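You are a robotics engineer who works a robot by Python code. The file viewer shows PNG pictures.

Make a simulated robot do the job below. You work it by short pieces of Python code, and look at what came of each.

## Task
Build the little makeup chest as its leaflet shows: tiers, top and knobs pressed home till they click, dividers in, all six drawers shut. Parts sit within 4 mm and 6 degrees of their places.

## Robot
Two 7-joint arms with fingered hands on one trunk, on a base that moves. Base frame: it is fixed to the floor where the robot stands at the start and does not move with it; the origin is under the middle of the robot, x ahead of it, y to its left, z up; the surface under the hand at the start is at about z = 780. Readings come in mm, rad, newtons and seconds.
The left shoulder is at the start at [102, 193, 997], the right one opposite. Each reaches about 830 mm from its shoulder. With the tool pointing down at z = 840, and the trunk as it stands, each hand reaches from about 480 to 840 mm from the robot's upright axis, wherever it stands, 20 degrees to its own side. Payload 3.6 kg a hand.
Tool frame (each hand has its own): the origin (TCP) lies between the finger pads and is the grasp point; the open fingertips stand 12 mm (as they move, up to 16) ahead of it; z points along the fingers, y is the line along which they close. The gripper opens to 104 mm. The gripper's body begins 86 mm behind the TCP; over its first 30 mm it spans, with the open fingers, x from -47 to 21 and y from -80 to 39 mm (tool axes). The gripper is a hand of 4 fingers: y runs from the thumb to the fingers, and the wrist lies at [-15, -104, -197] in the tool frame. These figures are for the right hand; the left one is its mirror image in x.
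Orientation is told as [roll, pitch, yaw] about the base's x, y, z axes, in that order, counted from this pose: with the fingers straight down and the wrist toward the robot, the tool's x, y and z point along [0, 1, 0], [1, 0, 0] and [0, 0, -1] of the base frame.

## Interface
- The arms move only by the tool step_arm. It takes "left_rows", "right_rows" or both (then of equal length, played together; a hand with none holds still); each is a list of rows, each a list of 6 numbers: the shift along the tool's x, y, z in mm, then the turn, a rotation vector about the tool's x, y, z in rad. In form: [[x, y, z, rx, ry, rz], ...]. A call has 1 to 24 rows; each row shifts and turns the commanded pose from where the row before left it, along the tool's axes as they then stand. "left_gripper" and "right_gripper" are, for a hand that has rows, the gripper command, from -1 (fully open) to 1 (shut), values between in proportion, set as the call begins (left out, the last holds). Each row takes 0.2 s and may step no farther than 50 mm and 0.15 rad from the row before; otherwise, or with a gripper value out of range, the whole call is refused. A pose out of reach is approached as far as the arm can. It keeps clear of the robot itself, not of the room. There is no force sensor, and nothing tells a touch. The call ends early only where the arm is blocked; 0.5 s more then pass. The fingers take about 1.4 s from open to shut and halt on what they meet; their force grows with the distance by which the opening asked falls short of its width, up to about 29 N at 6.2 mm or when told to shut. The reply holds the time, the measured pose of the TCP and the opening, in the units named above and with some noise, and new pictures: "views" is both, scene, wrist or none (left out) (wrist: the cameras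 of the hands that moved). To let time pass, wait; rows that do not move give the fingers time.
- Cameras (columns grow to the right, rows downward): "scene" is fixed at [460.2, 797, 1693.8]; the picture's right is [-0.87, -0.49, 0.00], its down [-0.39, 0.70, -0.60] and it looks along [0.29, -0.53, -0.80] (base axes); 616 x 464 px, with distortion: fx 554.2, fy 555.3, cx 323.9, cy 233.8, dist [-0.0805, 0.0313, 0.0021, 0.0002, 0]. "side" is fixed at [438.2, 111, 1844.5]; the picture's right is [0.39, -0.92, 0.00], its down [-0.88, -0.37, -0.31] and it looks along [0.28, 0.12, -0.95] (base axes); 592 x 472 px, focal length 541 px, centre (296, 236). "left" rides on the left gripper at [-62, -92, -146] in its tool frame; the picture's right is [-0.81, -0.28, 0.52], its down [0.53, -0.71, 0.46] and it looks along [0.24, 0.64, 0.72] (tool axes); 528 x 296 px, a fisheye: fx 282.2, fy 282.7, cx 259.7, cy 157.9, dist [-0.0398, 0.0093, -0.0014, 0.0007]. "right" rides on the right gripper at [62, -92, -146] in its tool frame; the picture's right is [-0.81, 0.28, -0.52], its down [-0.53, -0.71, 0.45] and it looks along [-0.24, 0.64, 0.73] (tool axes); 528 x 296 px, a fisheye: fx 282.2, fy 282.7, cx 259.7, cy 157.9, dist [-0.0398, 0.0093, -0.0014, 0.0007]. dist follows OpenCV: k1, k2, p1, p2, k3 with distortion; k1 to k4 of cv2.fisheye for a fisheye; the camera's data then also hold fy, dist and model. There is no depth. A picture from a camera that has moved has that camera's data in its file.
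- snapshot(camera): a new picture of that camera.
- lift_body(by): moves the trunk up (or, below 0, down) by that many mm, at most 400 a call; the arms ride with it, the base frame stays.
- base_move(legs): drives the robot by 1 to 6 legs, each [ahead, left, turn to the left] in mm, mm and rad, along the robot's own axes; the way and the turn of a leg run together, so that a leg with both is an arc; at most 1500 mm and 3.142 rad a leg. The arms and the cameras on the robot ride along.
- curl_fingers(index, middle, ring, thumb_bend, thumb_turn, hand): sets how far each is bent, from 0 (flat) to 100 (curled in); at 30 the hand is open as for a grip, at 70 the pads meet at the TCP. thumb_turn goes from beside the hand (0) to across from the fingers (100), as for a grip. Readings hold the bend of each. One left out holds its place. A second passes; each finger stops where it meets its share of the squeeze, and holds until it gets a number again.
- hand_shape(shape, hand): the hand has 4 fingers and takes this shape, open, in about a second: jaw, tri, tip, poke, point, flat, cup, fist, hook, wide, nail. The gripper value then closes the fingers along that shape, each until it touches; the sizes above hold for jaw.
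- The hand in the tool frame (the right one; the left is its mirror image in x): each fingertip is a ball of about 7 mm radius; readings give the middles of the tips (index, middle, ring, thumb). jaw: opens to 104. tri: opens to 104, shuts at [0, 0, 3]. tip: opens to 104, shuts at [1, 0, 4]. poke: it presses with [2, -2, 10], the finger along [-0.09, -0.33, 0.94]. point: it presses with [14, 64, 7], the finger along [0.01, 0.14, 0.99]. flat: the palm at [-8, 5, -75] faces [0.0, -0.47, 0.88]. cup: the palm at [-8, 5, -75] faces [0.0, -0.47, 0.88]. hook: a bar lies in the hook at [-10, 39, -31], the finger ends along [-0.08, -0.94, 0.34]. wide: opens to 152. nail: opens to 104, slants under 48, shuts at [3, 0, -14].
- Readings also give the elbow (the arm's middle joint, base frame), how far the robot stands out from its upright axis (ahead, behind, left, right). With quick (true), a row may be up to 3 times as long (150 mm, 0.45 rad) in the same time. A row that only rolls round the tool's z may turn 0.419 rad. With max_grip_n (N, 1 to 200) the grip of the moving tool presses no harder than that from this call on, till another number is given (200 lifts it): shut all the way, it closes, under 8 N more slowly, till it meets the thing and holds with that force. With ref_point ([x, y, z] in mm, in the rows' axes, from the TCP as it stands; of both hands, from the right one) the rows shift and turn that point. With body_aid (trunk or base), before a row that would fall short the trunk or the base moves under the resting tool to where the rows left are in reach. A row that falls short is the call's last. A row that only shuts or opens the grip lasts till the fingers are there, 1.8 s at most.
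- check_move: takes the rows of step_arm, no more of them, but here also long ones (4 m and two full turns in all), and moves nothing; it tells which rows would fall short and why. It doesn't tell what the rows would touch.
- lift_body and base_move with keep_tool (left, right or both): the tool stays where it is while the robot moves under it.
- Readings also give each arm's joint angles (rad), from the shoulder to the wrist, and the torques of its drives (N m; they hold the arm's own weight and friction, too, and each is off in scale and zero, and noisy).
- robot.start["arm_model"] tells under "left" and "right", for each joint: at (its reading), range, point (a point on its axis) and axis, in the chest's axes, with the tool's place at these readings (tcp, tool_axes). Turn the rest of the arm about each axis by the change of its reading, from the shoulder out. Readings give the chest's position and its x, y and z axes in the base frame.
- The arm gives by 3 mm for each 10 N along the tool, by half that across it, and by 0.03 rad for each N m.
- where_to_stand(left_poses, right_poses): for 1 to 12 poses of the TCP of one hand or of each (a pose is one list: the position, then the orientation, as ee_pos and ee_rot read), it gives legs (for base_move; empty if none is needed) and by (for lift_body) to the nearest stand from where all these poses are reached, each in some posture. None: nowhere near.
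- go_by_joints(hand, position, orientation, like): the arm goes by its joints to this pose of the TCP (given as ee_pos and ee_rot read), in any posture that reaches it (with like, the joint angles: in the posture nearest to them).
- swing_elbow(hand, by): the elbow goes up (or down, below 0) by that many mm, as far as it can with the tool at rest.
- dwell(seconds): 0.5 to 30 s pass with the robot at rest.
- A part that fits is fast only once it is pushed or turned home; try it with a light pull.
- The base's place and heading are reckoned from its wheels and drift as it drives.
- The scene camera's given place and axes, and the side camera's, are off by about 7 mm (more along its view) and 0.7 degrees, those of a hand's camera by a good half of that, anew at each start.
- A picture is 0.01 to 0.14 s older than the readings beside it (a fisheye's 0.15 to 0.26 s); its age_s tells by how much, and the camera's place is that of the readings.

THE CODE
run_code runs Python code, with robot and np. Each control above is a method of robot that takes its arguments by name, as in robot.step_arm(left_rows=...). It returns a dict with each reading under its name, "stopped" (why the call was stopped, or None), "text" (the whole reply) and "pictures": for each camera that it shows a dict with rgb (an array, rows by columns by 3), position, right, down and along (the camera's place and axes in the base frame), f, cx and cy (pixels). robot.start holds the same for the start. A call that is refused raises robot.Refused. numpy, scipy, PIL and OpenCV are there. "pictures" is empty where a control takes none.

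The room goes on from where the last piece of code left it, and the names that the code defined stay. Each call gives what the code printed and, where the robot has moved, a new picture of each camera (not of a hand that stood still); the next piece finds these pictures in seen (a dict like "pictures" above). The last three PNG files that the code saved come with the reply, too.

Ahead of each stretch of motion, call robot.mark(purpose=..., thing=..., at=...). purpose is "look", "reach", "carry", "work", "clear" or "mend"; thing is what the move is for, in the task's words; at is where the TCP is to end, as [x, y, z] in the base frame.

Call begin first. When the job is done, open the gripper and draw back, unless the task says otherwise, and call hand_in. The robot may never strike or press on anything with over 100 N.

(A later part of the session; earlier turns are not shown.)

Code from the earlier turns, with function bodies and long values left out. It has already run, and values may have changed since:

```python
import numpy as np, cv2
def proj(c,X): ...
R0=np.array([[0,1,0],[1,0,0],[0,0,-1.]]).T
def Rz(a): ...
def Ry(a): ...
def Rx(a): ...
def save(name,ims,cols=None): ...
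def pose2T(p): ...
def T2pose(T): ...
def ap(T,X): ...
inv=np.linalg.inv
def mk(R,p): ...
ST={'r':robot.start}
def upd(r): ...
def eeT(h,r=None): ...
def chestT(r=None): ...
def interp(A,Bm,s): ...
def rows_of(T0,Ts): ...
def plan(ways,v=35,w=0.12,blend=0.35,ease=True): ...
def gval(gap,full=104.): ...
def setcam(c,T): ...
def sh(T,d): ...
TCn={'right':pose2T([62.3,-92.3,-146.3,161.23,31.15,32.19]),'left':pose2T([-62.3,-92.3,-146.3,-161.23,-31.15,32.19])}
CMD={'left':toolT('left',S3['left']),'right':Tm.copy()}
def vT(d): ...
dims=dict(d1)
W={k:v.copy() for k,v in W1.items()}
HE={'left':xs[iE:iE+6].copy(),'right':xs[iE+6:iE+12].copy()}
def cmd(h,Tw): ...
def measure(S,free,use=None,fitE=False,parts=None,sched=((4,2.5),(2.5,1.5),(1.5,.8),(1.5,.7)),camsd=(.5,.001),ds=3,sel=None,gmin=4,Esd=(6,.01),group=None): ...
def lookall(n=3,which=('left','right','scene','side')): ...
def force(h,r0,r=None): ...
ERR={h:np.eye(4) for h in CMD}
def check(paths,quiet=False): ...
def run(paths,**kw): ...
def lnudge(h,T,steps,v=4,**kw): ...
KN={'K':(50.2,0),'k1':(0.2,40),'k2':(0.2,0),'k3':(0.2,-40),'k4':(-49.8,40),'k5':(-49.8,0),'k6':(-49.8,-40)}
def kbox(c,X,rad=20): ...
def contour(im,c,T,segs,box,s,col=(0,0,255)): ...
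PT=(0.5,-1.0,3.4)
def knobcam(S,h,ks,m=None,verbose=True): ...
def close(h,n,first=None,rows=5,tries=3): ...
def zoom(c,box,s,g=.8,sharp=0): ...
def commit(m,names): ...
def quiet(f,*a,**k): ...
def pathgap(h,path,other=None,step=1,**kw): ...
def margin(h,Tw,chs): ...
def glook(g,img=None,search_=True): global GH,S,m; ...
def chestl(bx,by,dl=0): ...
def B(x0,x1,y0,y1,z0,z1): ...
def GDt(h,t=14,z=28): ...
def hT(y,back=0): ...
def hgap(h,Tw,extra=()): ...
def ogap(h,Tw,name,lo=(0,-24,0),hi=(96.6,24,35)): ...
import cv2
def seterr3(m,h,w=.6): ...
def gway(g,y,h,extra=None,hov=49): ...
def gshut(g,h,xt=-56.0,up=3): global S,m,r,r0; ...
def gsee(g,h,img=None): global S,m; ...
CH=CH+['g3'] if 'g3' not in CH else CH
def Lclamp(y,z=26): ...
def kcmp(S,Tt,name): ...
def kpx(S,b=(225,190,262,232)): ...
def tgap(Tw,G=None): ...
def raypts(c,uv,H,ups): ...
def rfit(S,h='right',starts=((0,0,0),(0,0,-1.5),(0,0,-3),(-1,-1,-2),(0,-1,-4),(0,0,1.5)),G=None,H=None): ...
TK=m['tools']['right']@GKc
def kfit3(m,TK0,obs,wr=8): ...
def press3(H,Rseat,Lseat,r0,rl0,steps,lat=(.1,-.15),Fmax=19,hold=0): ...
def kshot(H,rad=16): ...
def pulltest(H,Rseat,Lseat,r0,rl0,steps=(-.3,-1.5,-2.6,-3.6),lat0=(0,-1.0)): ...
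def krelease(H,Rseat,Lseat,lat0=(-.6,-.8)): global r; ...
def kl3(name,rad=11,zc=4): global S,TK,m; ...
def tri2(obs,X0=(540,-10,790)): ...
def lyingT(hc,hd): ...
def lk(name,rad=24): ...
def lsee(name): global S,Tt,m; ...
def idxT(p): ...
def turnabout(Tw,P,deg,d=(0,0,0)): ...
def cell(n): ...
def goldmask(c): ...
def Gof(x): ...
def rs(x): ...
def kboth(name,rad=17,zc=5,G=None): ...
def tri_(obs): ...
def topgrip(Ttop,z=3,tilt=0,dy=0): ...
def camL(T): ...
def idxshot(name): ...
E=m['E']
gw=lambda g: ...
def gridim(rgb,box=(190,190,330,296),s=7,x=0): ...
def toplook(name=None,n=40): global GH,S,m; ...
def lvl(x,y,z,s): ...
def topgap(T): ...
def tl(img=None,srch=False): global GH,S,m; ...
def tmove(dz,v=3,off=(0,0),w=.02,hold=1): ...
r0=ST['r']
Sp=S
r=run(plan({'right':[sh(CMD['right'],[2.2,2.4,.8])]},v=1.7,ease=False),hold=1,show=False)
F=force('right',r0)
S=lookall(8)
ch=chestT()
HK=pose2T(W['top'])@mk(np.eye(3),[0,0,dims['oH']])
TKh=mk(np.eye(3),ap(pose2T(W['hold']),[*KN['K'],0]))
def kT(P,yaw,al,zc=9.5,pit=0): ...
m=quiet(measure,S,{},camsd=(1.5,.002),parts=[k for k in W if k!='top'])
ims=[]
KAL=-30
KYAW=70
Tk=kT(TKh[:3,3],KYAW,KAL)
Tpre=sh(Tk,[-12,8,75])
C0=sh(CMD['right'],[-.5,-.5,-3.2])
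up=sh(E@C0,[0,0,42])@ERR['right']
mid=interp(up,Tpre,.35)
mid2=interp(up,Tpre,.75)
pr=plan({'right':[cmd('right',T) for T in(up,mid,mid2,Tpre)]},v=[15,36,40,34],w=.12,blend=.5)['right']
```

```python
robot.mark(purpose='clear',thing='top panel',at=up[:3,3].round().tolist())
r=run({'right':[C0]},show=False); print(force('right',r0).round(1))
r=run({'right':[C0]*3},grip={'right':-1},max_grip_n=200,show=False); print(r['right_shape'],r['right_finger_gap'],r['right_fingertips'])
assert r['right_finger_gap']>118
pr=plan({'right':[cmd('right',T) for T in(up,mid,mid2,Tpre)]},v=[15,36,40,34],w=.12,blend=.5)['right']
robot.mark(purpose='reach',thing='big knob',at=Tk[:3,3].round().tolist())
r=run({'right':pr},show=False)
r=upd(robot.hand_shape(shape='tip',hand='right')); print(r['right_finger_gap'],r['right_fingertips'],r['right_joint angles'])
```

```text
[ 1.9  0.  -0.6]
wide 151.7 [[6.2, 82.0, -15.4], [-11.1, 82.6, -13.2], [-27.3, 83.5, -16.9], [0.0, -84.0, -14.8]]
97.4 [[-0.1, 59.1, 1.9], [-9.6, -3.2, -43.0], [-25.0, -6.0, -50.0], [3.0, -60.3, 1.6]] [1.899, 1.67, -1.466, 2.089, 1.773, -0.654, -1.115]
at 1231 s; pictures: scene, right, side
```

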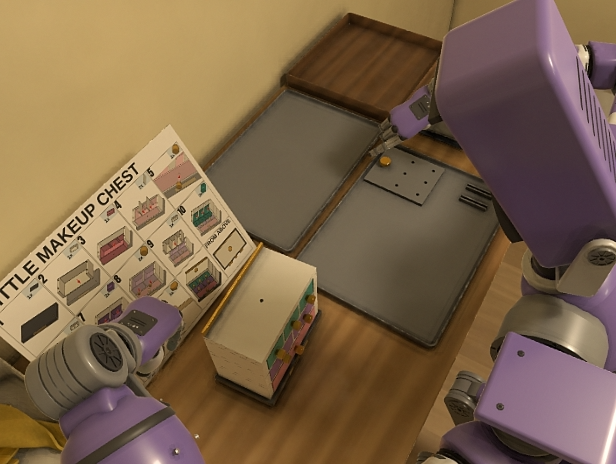

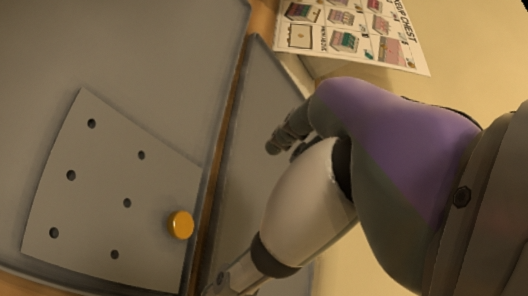

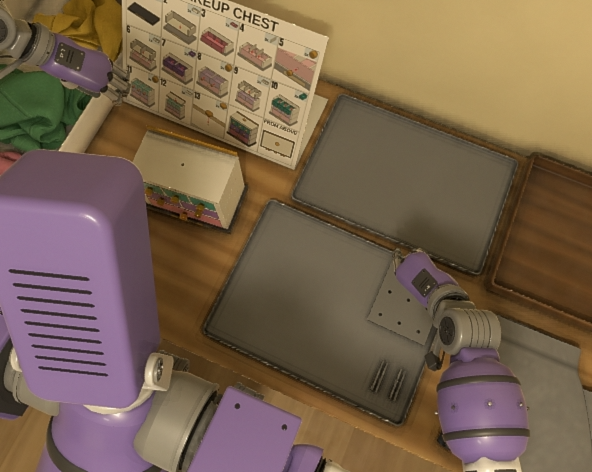

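```python
S=lookall(8)
m=measure(S,{'top':[1,1,2,1,.1,.1],'t3':[1,1,.05,.5,.01,.01],'hold':[2,2,.05,1,.01,.01]},camsd=(1,.0015),group={'t3':[k for k in CH if k!='t3']}); commit(m,CH+['top','hold'])
print('top rel',T2pose(inv(pose2T(W['t3'])@mk(np.eye(3),[0,0,dims['tH']]))@pose2T(W['top'])))
HK=pose2T(W['top'])@mk(np.eye(3),[0,0,dims['oH']]); TKh=mk(np.eye(3),ap(pose2T(W['hold']),[*KN['K'],0])); print(HK[:3,3],TKh[:3,3])
ims=[]
for k in('left','scene','side'):
    c=m['cams'][k]; b=kbox(c,HK[:3,3],12); s_=int(420/(b[2]-b[0])); im=zoom(S[k],b,s_,.8,.5); contour(im,c,HK,[(0,2.5,0,2.5)],b,s_); ims.append(im)
c=m['cams']['right']; b=kbox(c,ap(TKh,[0,0,8]),22); s_=int(600/(b[2]-b[0])); im=zoom(S['right'],b,s_,.8,.5); ims.append(im.copy()); contour(im,c,TKh,[(5,12,12.8,12),(0,5,0,5)],b,s_); ims.append(im)
c=m['cams']['scene']; b=kbox(c,ap(TKh,[0,0,8]),22); s_=int(600/(b[2]-b[0])); im=zoom(S['scene'],b,s_,.8,.5); contour(im,c,TKh,[(5,12,12.8,12)],b,s_); ims.append(im)
save('t1.png',ims,3)
```

```text
n 4302 med 0.201
top [759.55 463.82 931.97   4.36  -0.     0.05] d [ 0.28  0.04  0.08  0.12 -0.03  0.03] sd [0.34 0.34 0.29 0.09 0.09 0.08]
t3 [759.51 463.75 886.09   4.38   0.02   0.02] d [ 0.26 -0.04 -0.    0.14  0.   -0.  ] sd [0.34 0.32 0.05 0.06 0.01 0.01]
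hold [722.54 -22.1  792.28  -2.11   0.01   0.  ] d [ 0.74 -0.25 -0.   -0.03  0.   -0.  ] sd [0.42 0.41 0.05 0.12 0.01 0.01]
cams {'left': [0.28, -0.43, -0.67, 0.01, -0.02, 0.03], 'right': [-1.33, 1.42, -0.29, -0.03, -0.04, -0.02], 'scene': [0.0, 0.04, -0.15, 0.01, -0.01, -0.02], 'side': [-0.0, -0.09, 0.04, 0.02, -0.0, 0.03]} E [-0. -0.  0.]
top rel [ 0.03  0.08  2.28 -0.02 -0.03  0.03]
[759.55 463.81 944.56] [772.7  -23.95 792.27]
at 1248 s; pictures: t1.png
```

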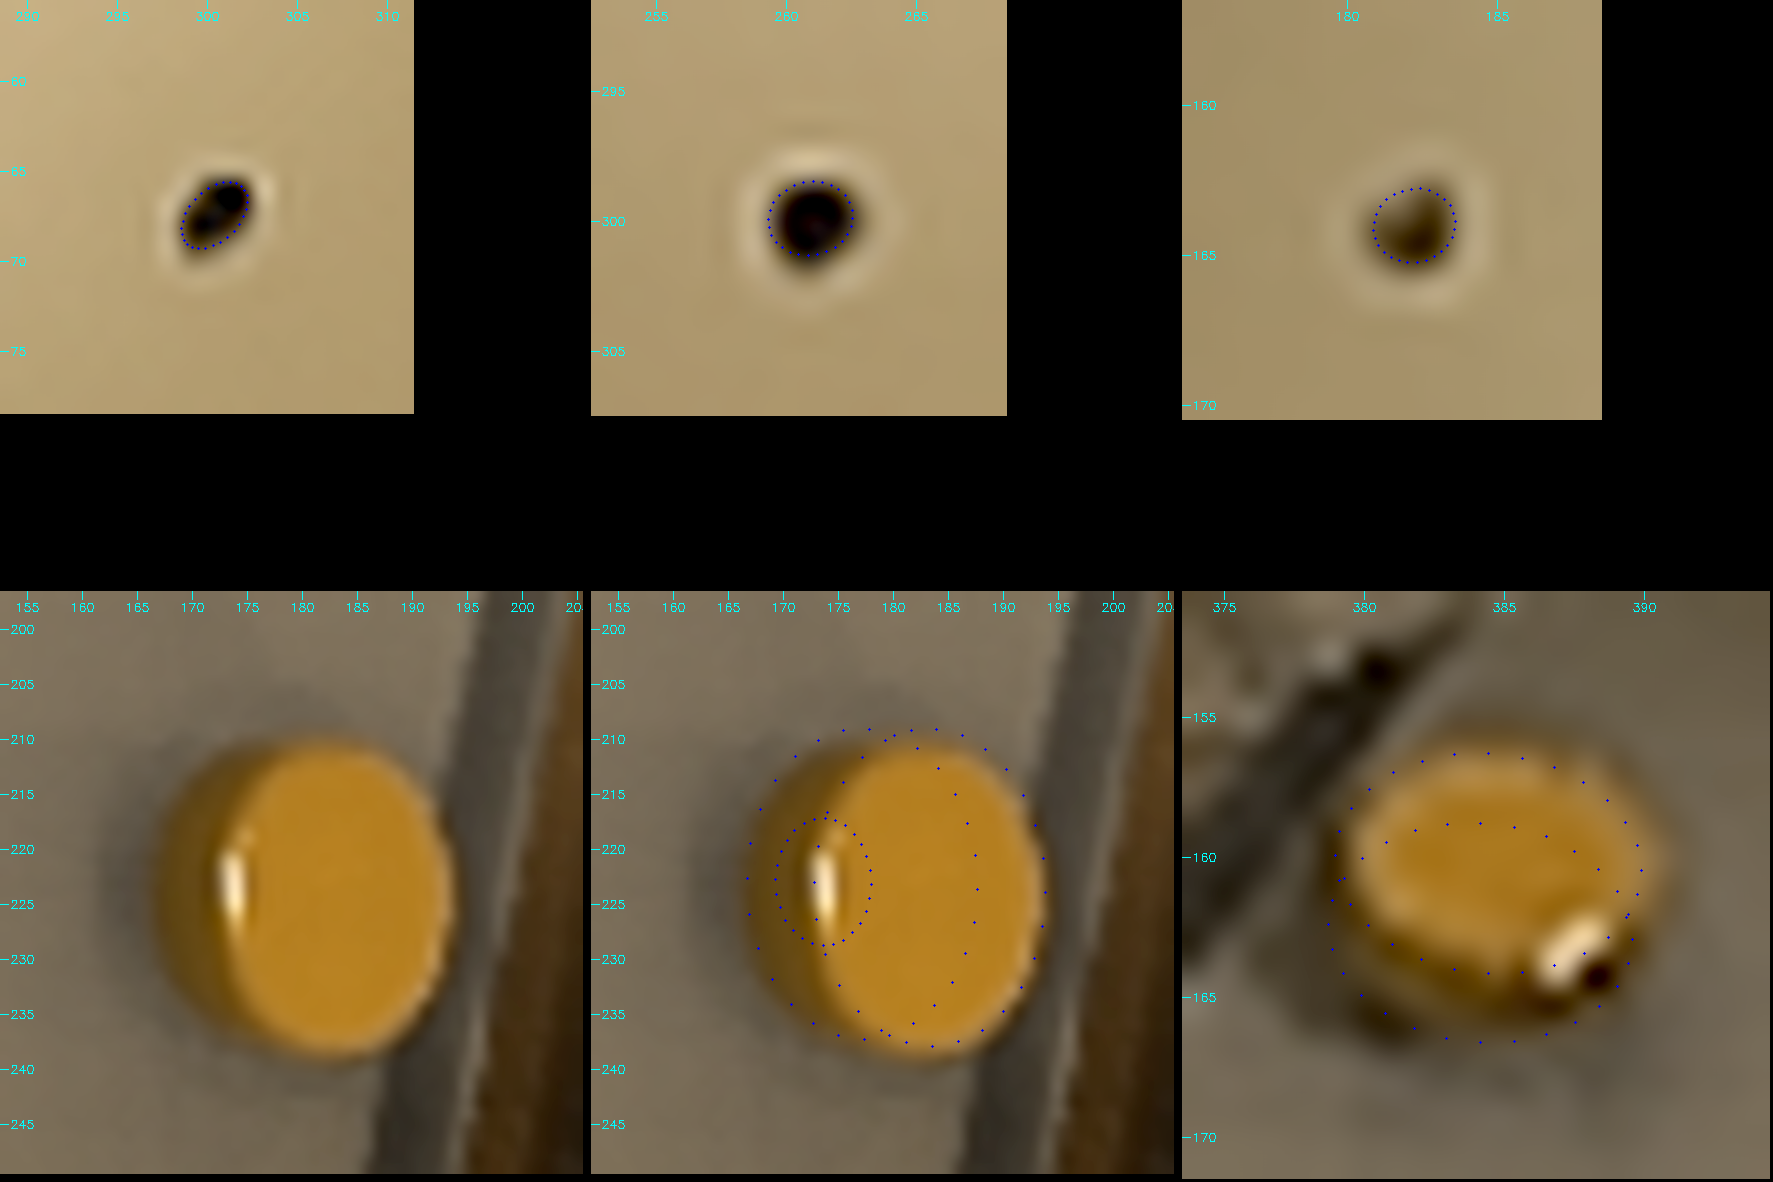

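```python
def rect(c,T,y,x0,x1,z0,z1,s=6,axis='y'):
    xs=np.arange(x0,x1,1/s); zs=np.arange(z1,z0,-1/s); X,Z=np.meshgrid(xs,zs)
    P=np.c_[X.ravel(),np.full(X.size,y),Z.ravel()] if axis=='y' else np.c_[np.full(X.size,y),X.ravel(),Z.ravel()]
    uv=proj(c,ap(T,P)).astype(np.float32).reshape(*X.shape,2); im=cv2.remap(c['frgb'].astype(np.float32),uv[...,0],uv[...,1],cv2.INTER_CUBIC)
    return im,zs
T3=pose2T(W['t3']); ims=[]
for k in('left','scene'):
    c=dict(m['cams'][k]); c['frgb']=S[k]['frgb']; im,zs=rect(c,T3,90.1,-60,60,-100,75,s=5)
    prof=im[:,100:500].mean((1,2)); d2=prof-cv2.GaussianBlur(prof[:,None],(0,0),15)[:,0]
    from scipy.signal import find_peaks
    pk,_=find_peaks(-d2,height=.6,distance=10); print(k,[(round(zs[i],1),round(d2[i],1)) for i in pk])
    im=np.clip((im-im[300:600,150:450].mean())*3+128,0,255).astype(np.uint8).copy()
    for z in range(-100,75,10): y=int((75-z)*5); cv2.line(im,(0,y),(15,y),(0,0,255),1); cv2.putText(im,str(z),(17,y+4),0,.4,(0,0,255),1)
    ims.append(im)
save('t2.png',ims,2)
```

```text
left [(np.float64(57.0), np.float32(-9.4)), (np.float64(52.8), np.float32(-2.8)), (np.float64(44.6), np.float32(-7.7)), (np.float64(8.4), np.float32(-1.2)), (np.float64(0.4), np.float32(-1.5)), (np.float64(-35.4), np.float32(-1.1)), (np.float64(-43.4), np.float32(-1.0)), (np.float64(-90.0), np.float32(-12.4))]
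scene [(np.float64(54.4), np.float32(-3.4)), (np.float64(43.2), np.float32(-2.5)), (np.float64(8.6), np.float32(-0.8)), (np.float64(-0.8), np.float32(-0.8)), (np.float64(-35.6), np.float32(-0.9)), (np.float64(-45.0), np.float32(-1.0)), (np.float64(-92.0), np.float32(-6.7))]
at 1248 s; pictures: t2.png
```

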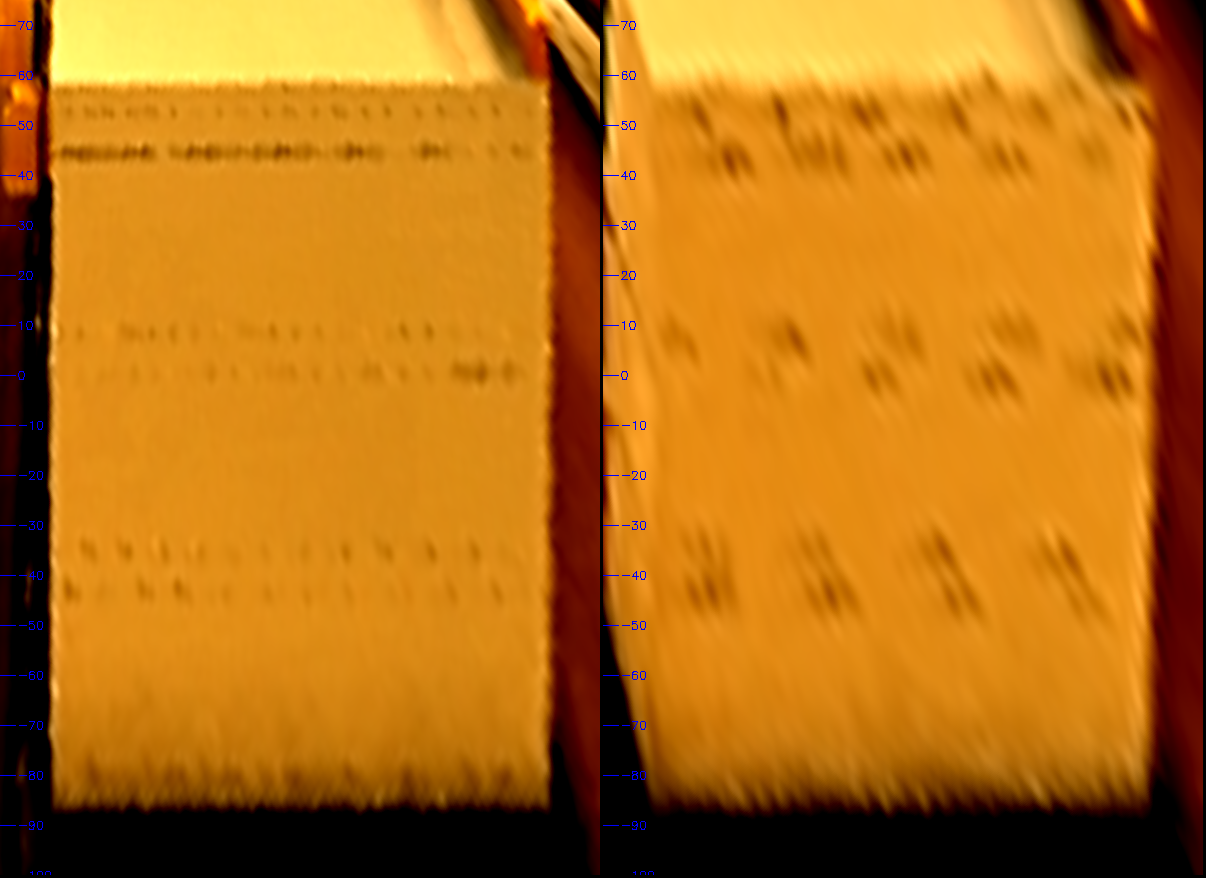

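```python
Tt=knobcam(S,'right',['K'],m); ERR['right']=inv(E@CMD['right'])@Tt; print(T2pose(ERR['right']), T2pose(inv(E@CMD['right'])@E@eeT('right')))
Tk=kT(TKh[:3,3],KYAW,KAL,9.3)
p=plan({'right':[cmd('right',sh(Tk,[-2,1,32])),cmd('right',sh(Tk,[0,0,15]))]},v=[14,7],w=.1)
r=run(p,grip={'right':gval(40)},hold=2,show=False); print(r['right_finger_gap'],r['right_fingertips'])
def Klook(name,TKw=None,rad=24):
    global S,m,Tt
    S=lookall(8); m=quiet(measure,S,{},camsd=(1.5,.002)); Tt=knobcam(S,'right',['K'],m)
    print('pinch',ap(inv(TKh)@Tt,PT).round(1),'ee',ap(inv(TKh)@E@eeT('right'),PT).round(1),'edge',ap(inv(TKh)@m['tools']['right'],PT).round(1))
    Ry_=mk(Rz(np.radians(KYAW)),[0,0,0]); print('tips (along,across,z)',ap(inv(TKh@Ry_)@Tt,S['r']['right_fingertips'])[[0,3]].round(1).tolist())
    c=setcam(S['right'],Tt@TCn['right']@vT(HE['right'])); b=kbox(c,ap(TKh,[0,0,8]),rad+8); s_=int(700/(b[2]-b[0])); im=zoom(S['right'],b,s_,.8,.5); contour(im,c,TKh,[(5,12,12.8,12),(0,5,0,5)],b,s_); ims=[im]
    c=m['cams']['scene']; b=kbox(c,ap(TKh,[0,0,8]),rad+12); s_=int(700/(b[2]-b[0])); im=zoom(S['scene'],b,s_,.8,.5); contour(im,c,TKh,[(5,12,12.8,12)],b,s_)
    for uv in proj(c,ap(Tt,S['r']['right_fingertips'])[[0,3]]): cv2.circle(im,(int((uv[0]-b[0]+.5)*s_),int((uv[1]-b[1]+.5)*s_)),4,(255,0,0),-1)
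    save(name,ims+[im],2)
Klook('t1.png')
```

```text
knobcam [-0.   -0.16  0.58  0.56 -0.35 -0.71]
[ 0.9  -2.19  1.31 -0.2  -0.08  0.04] [ 1.29 -1.8   0.25  0.12 -0.14  0.  ]
38.6 [[0.0, 26.0, 3.4], [-9.4, -4.0, -47.0], [-25.8, -6.7, -54.5], [0.0, -28.1, 3.5]]
knobcam [ 1.46 -0.17  1.06  0.6  -2.27 -0.5 ]
pinch [ 1.6  0.9 23.6] ee [ 0.7  2.  26.1] edge [ 1.4 -0.1 24.4]
tips (along,across,z) [[28.4, -1.6, 23.6], [-25.7, -1.8, 24.0]]
at 1252 s; pictures: scene, right, side, t1.png
```

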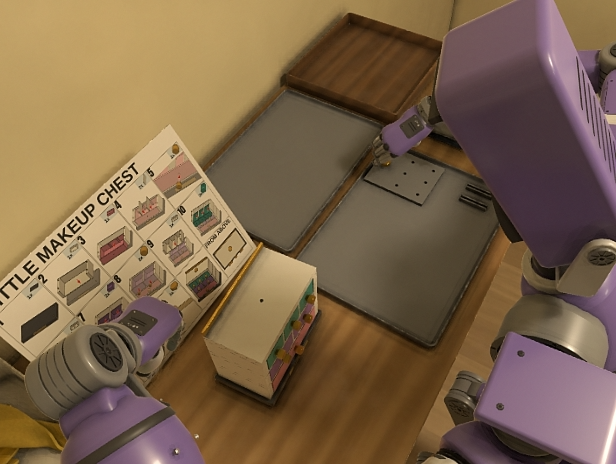

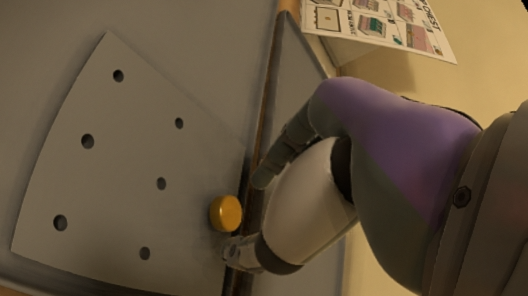

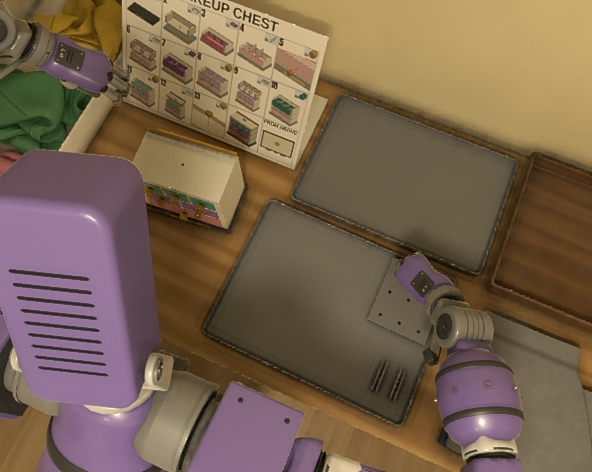

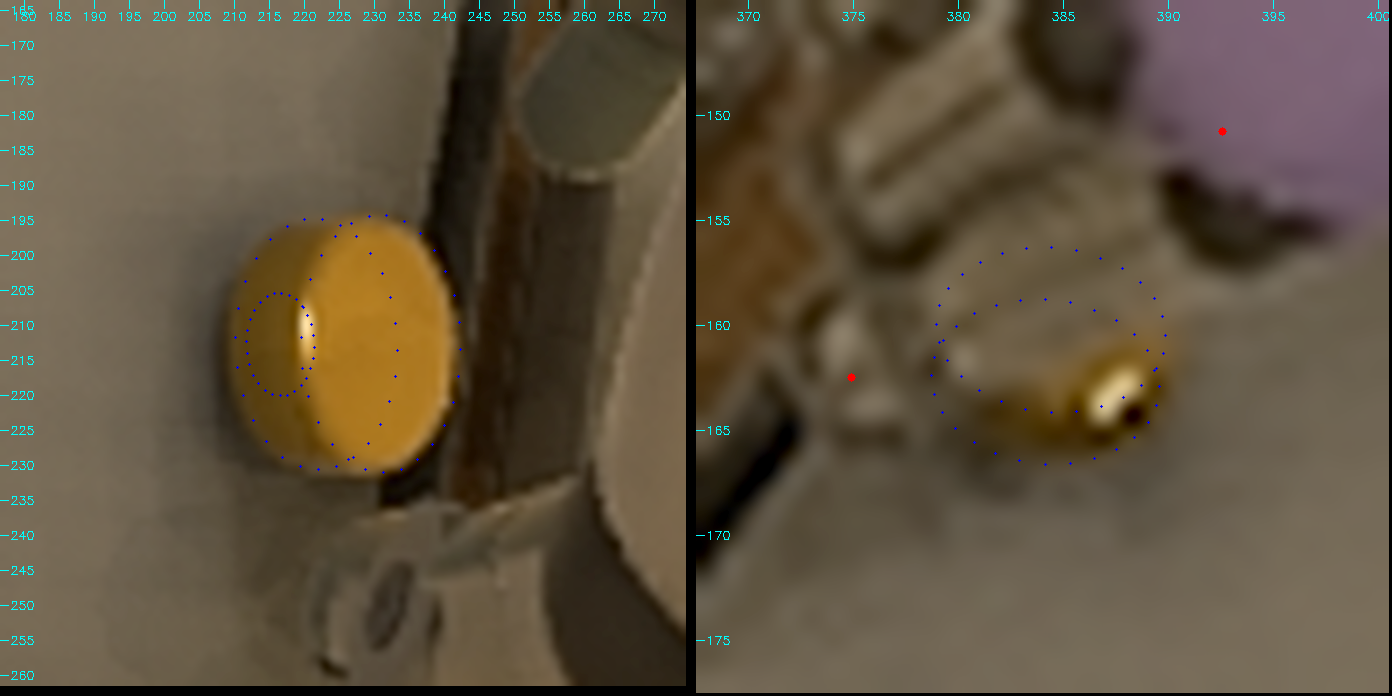

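```python
r0=ST['r']; RK=mk(Rz(np.radians(KYAW)),[0,0,0])
r=lnudge('right',RK,[[-1.1,1.4,-8],[-1.1,1.4,-14.7]],v=4,hold=2,show=False); print(force('right',r0).round(1))
Klook('t2.png')
```

```text
[ 0.5  0.5 -0.1]
knobcam [ 0.39 -0.07  0.26  0.22 -0.56 -0.14]
pinch [-0.7  0.6  8.8] ee [-1.5  1.6  8.7] edge [-0.8  0.3  9. ]
tips (along,across,z) [[27.4, 0.5, 9.0], [-26.7, 0.4, 9.1]]
at 1254 s; pictures: scene, right, side, t2.png
```

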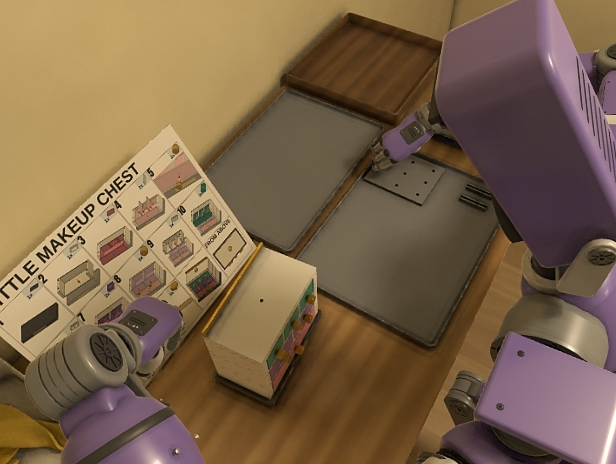

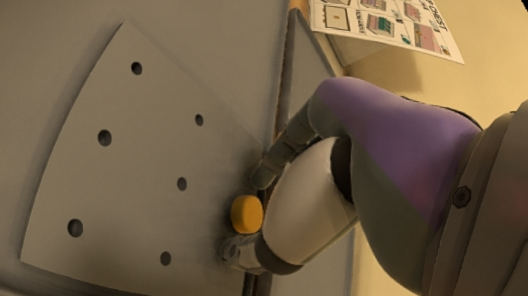

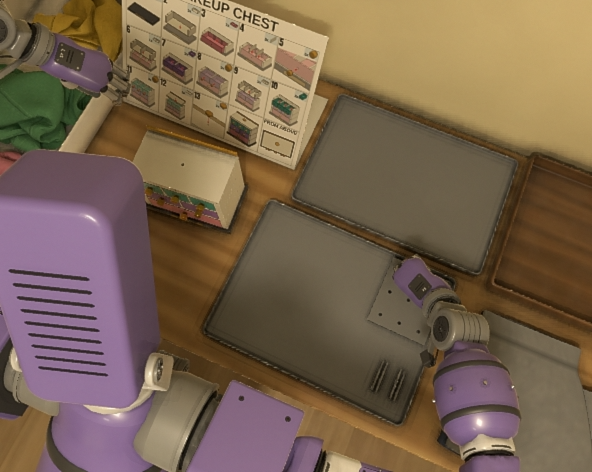

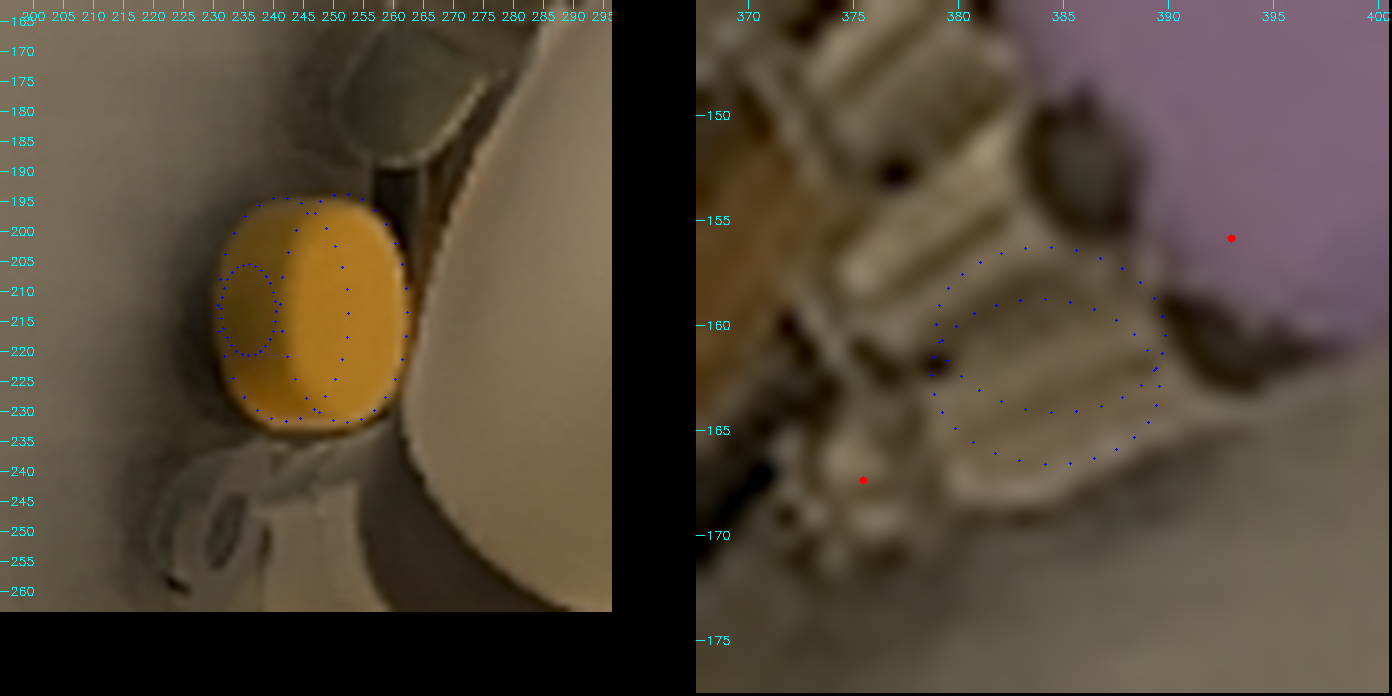

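```python
S_open=S
r=close('right',7,rows=8); print(force('right',r0).round(1))
Klook('t1.png')
```

```text
gap 19.8 [[-0.2, 17.1, 4.5], [-8.3, -3.4, -58.9], [-25.4, -4.5, -64.7], [0.0, -17.9, 3.5]]
[ 1.6  1.2 -1.8]
knobcam [ 0.41 -0.15 -0.5  -0.72  0.09  0.25]
pinch [-0.8 -0.3  9.7] ee [-1.5  1.6  8.8] edge [-0.8  0.3  9.1]
tips (along,across,z) [[17.5, -0.6, 9.1], [-17.5, 0.3, 9.9]]
at 1256 s; pictures: scene, right, side, t1.png
```

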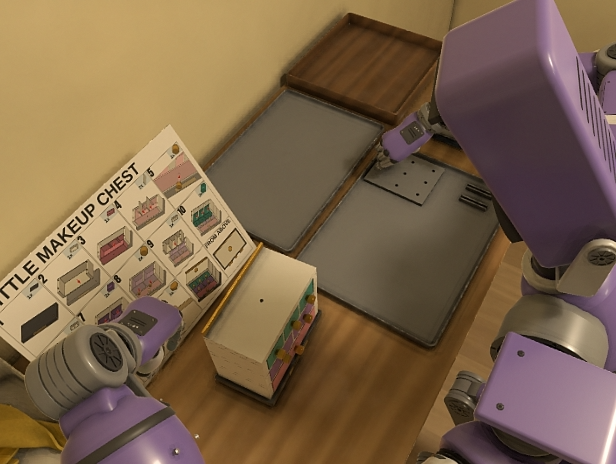

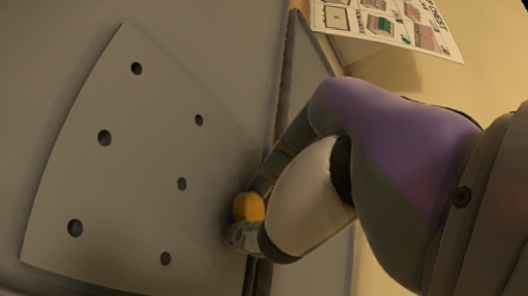

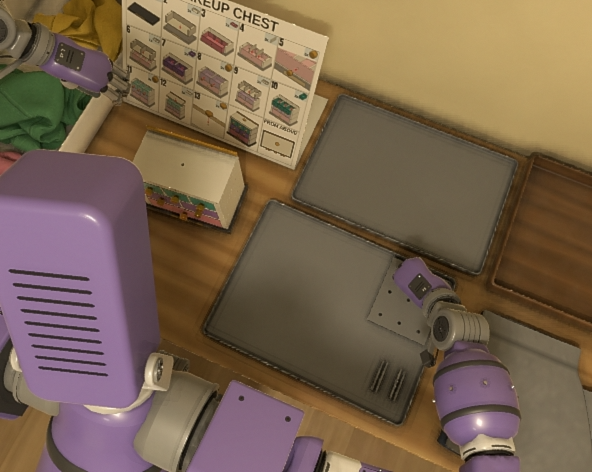

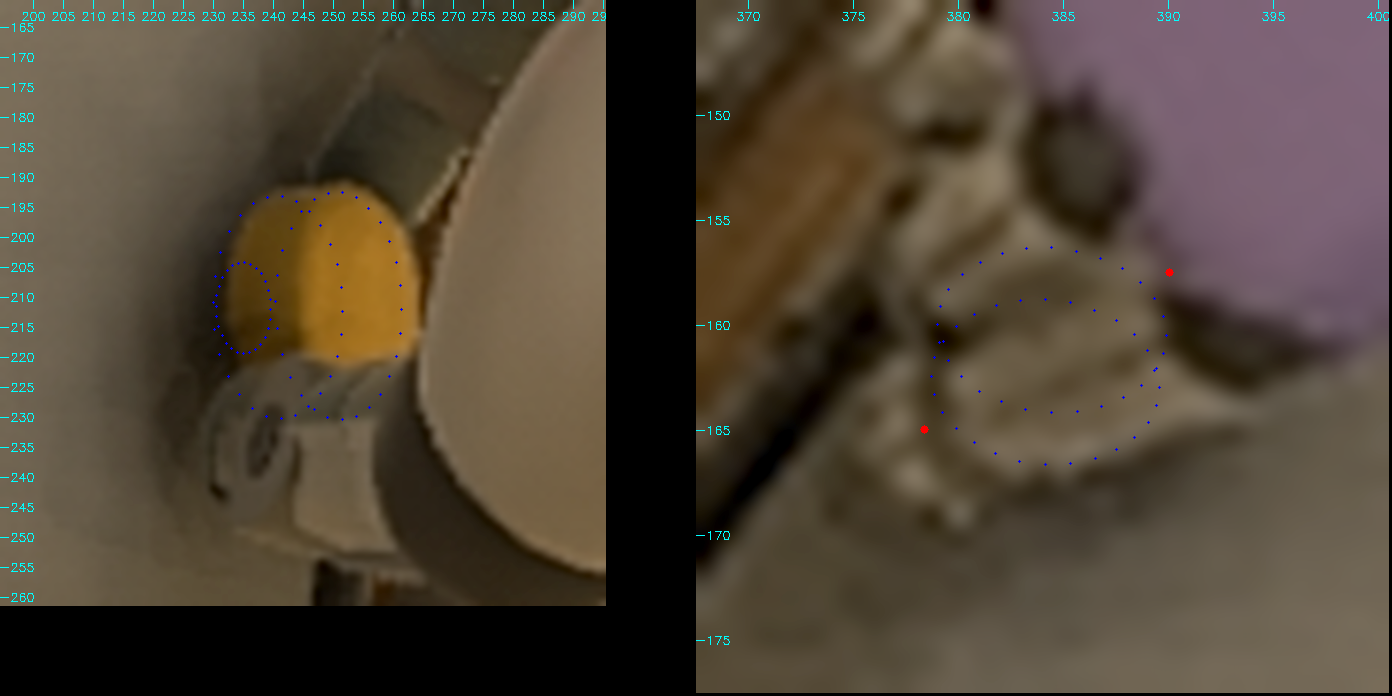

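```python
GK0=inv(m['tools']['right'])@TKh
robot.mark(purpose='carry',thing='big knob to the centre of the top',at=kT(HK[:3,3],KYAW,KAL,9.3)[:3,3].round().tolist())
C=CMD['right']
r=run(plan({'right':[sh(C,[0,0,8]),sh(C,[0,8,45])]},v=[4,14]),hold=2,max_grip_n=9,show=False); print(r['right_finger_gap'],r['right_fingertips'])
S=lookall(8); m=quiet(measure,S,{},camsd=(1.5,.002)); Tt=m['tools']['right']
KS=[(-4,2,0,2),(0,5,3.7,5),(5,12,12.8,12)]
GKc=mk(np.eye(3),[-.5,1.7,-.7])@GK0
ims=[]
for k in('right','scene'):
    c=m['cams'][k]; b=kbox(c,ap(Tt@GKc,[0,0,6]),22); s_=int(700/(b[2]-b[0])); im=zoom(S[k],b,s_,.6,.5); ims.append(im.copy()); contour(im,c,Tt@GKc,KS,b,s_); ims.append(im)
save('t2.png',ims[:2],2); print(GKc.round(2))
```

```text
20.2 [[0.9, 16.4, 4.8], [-8.5, -1.2, -58.8], [-24.4, -5.0, -65.9], [0.4, -15.5, 2.9]]
[[-0.81  0.3  -0.5   3.85]
 [ 0.34  0.94 -0.    0.69]
 [ 0.47 -0.17 -0.86 10.99]
 [ 0.    0.    0.    1.  ]]
at 1258 s; pictures: scene, right, side, t2.png
```

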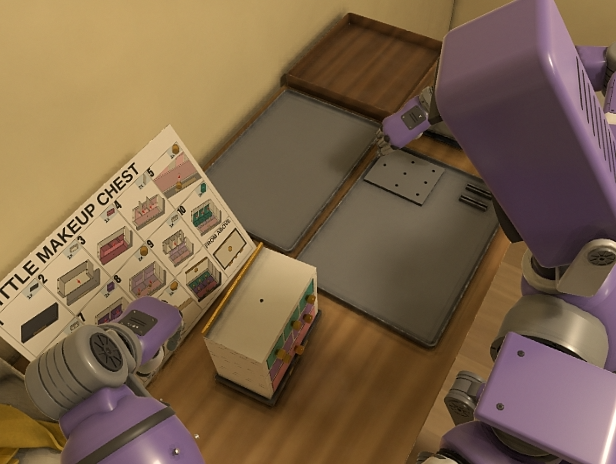

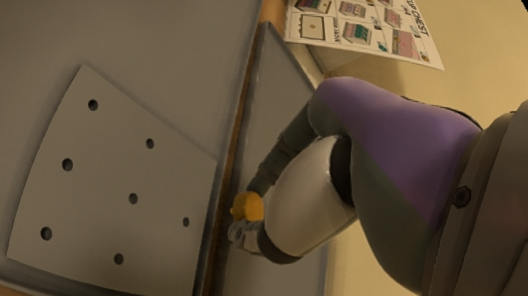

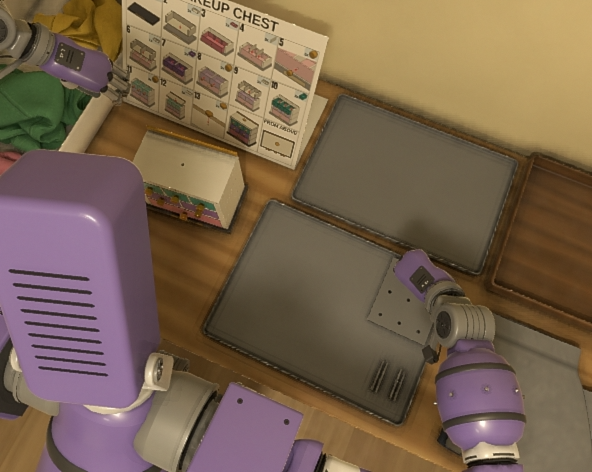

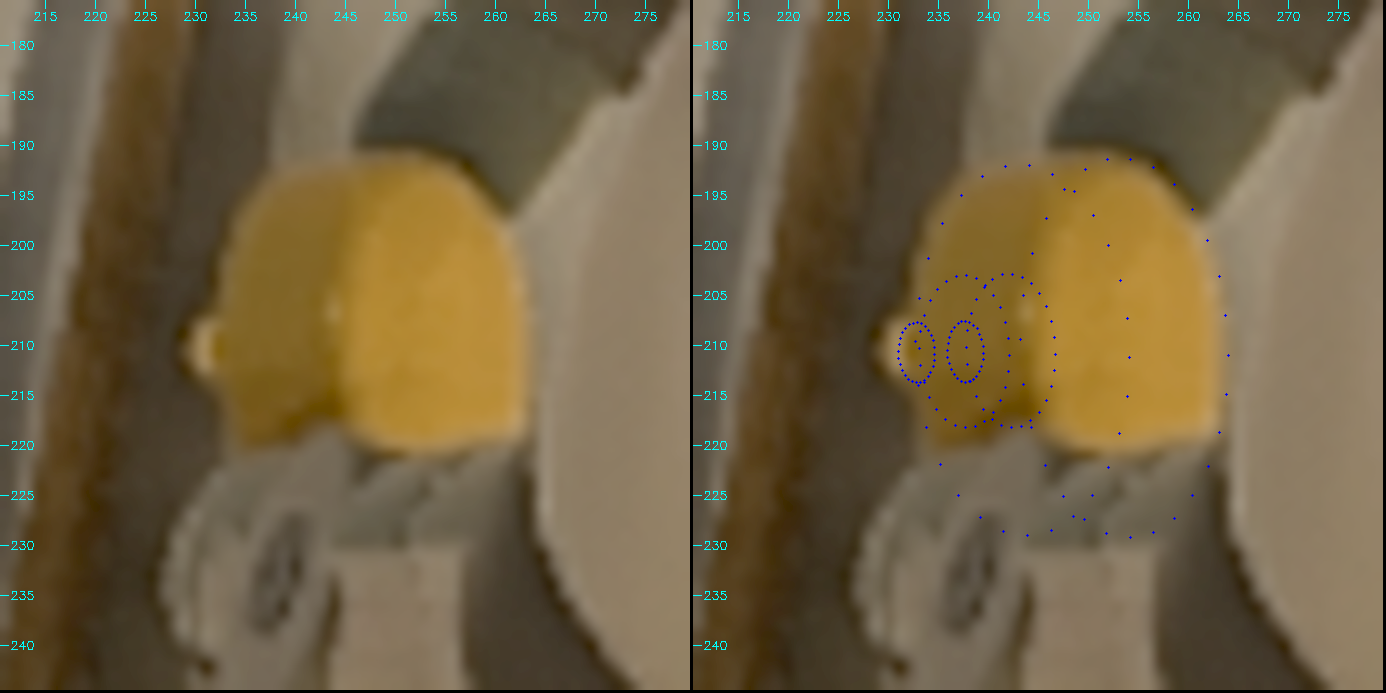

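```python
GKc=mk(np.eye(3),[.35,.5,.2])@GKc
ERR['right']=mk(np.eye(3),[.6,-.5,1.3])
def toolK(up,G=None,ref=None):
    G=GKc if G is None else G; ref=kT(HK[:3,3],KYAW,KAL) if ref is None else ref
    best=None
    for ro in np.arange(-180,180,.5):
        T=HK@mk(Rz(np.radians(ro)),[0,0,up])@inv(G); e=np.trace(ref[:3,:3].T@T[:3,:3])
        if best is None or e>best[0]: best=(e,T)
    return best[1]
Th=toolK(13); cur=E@CMD['right']@ERR['right']
def at(s,P): T=interp(cur,Th,s); T[:3,3]=P; return T
ws=[at(.3,[765,130,925]),at(.7,[758,310,992]),sh(Th,[0,-25,20]),Th]
pr=plan({'right':[cmd('right',T) for T in ws]},v=[34,38,32,10],w=.12,blend=.5)['right']; print(len(pr),check({'right':pr}))
pathgap('right',pr,step=2,name='t3',lo=(-66,-96,-103))
print([round(ap(inv(HK)@E@T@ERR['right']@GKc,[0,0,-4.])[2]) for T in pr],[round((E@T)[1,3]) for T in pr])
o=robot.check_move(right_rows=rows_of(CMD['right'],pr[1::2]+[pr[-1],sh(pr[-1],[0,0,-32])])); print(o['text'])
```

```text
19 rows: every row is in reach
19 True
0 [770.0, 3.0, 860.0] chest (298, 16) arm (275, 0, 0) table 59 q [1.8, 1.6, -1.5, 2.1, 1.7, -0.6, -1.0]
2 [768.0, 60.0, 890.0] chest (241, 16) arm (275, 0, 0) table 89 q [1.9, 1.5, -1.4, 2.2, 1.4, -0.7, -0.7]
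4 [766.0, 118.0, 918.0] chest (185, 16) arm (275, 0, 0) table 118 q [1.9, 1.4, -1.3, 2.3, 1.3, -0.8, -0.4]
6 [763.0, 182.0, 945.0] chest (131, 16) arm (275, 0, 0) table 144 q [2.0, 1.2, -1.3, 2.4, 1.2, -1.0, -0.1]
8 [760.0, 249.0, 970.0] chest (82, 19) arm (257, 16, 16) table 169 q [2.1, 0.9, -1.3, 2.4, 1.1, -1.2, 0.1]
10 [759.0, 314.0, 987.0] chest (56, 20) arm (192, 16, 16) table 186 q [2.2, 0.7, -1.3, 2.3, 1.1, -1.3, 0.2]
12 [758.0, 376.0, 992.0] chest (38, 20) arm (133, 16, 16) table 191 q [2.2, 0.5, -1.3, 2.2, 1.0, -1.4, 0.3]
14 [757.0, 428.0, 989.0] chest (35, 20) arm (85, 16, 16) table 188 q [2.2, 0.3, -1.4, 2.1, 1.0, -1.4, 0.4]
16 [757.0, 453.0, 979.0] chest (25, 20) arm (65, 16, 16) table 178 q [2.2, 0.2, -1.4, 2.0, 0.9, -1.4, 0.4]
18 [757.0, 464.0, 971.0] chest (17, 20) arm (59, 16, 16) table 170 q [2.2, 0.2, -1.4, 2.0, 0.9, -1.4, 0.4]
[-102, -87, -72, -57, -43, -29, -16, -4, 9, 19, 26, 30, 30, 29, 27, 23, 18, 12, 9] [3, 31, 60, 88, 118, 149, 182, 215, 249, 282, 314, 346, 376, 405, 428, 444, 453, 461, 464]
every row is in reach
right fingertips at the last pose, as now bent (base frame): [[763.0, 481.0, 934.0], [734.0, 471.0, 993.0], [744.0, 465.0, 1007.0], [752.0, 449.0, 935.0]]
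at 1258 s; pictures: scene, side
```

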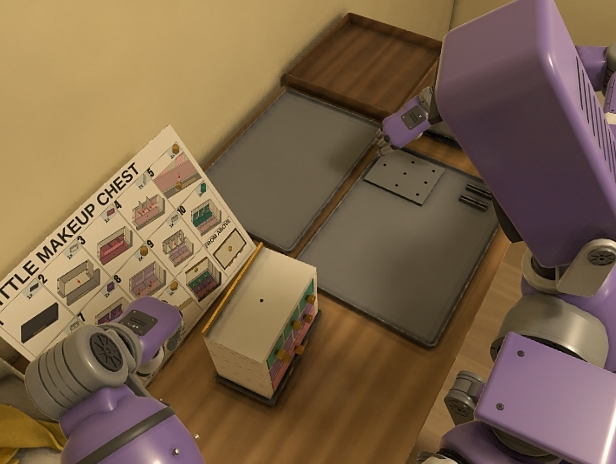

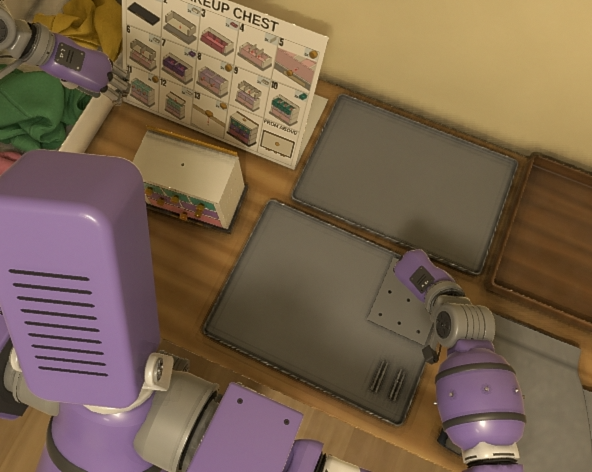

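```python
r=run({'right':pr},hold=2,show=False); print(r['right_finger_gap'],r['right_fingertips'])
H=HK.copy()
def Kins(name,rad=21,zc=8):
    global S,m,TK
    S=lookall(8); m=quiet(measure,S,{},camsd=(1.5,.002)); TK=m['tools']['right']@GKc
    print('tip',ap(inv(H)@TK,[0,0,-4.]).round(2),'axis',(inv(H)@TK)[:3,2].round(3),'ee',ap(inv(H)@E@eeT('right')@GKc,[0,0,-4.]).round(2))
    a=[];b_=[]
    for k in('right','left','scene'):
        c=m['cams'][k]; b=kbox(c,ap(H,[0,0,zc]),rad); s_=int(600/(b[2]-b[0])); im=zoom(S[k],b,s_,.7,.5); a.append(im.copy()); contour(im,c,TK,[KS[0],KS[2]],b,s_); contour(im,c,H,[(0,2.5,0,2.5)],b,s_,(0,255,0)); b_.append(im)
    save(name,a+b_,3)
Kins('t1.png',24,14)
```

```text
20.1 [[1.0, 15.6, 4.1], [-8.5, -1.2, -58.8], [-24.4, -5.0, -65.9], [1.9, -17.2, 3.1]]
tip [0.18 0.51 8.08] axis [-0.01 -0.    1.  ] ee [0.5  0.6  9.17]
at 1262 s; pictures: scene, right, side, t1.png
```

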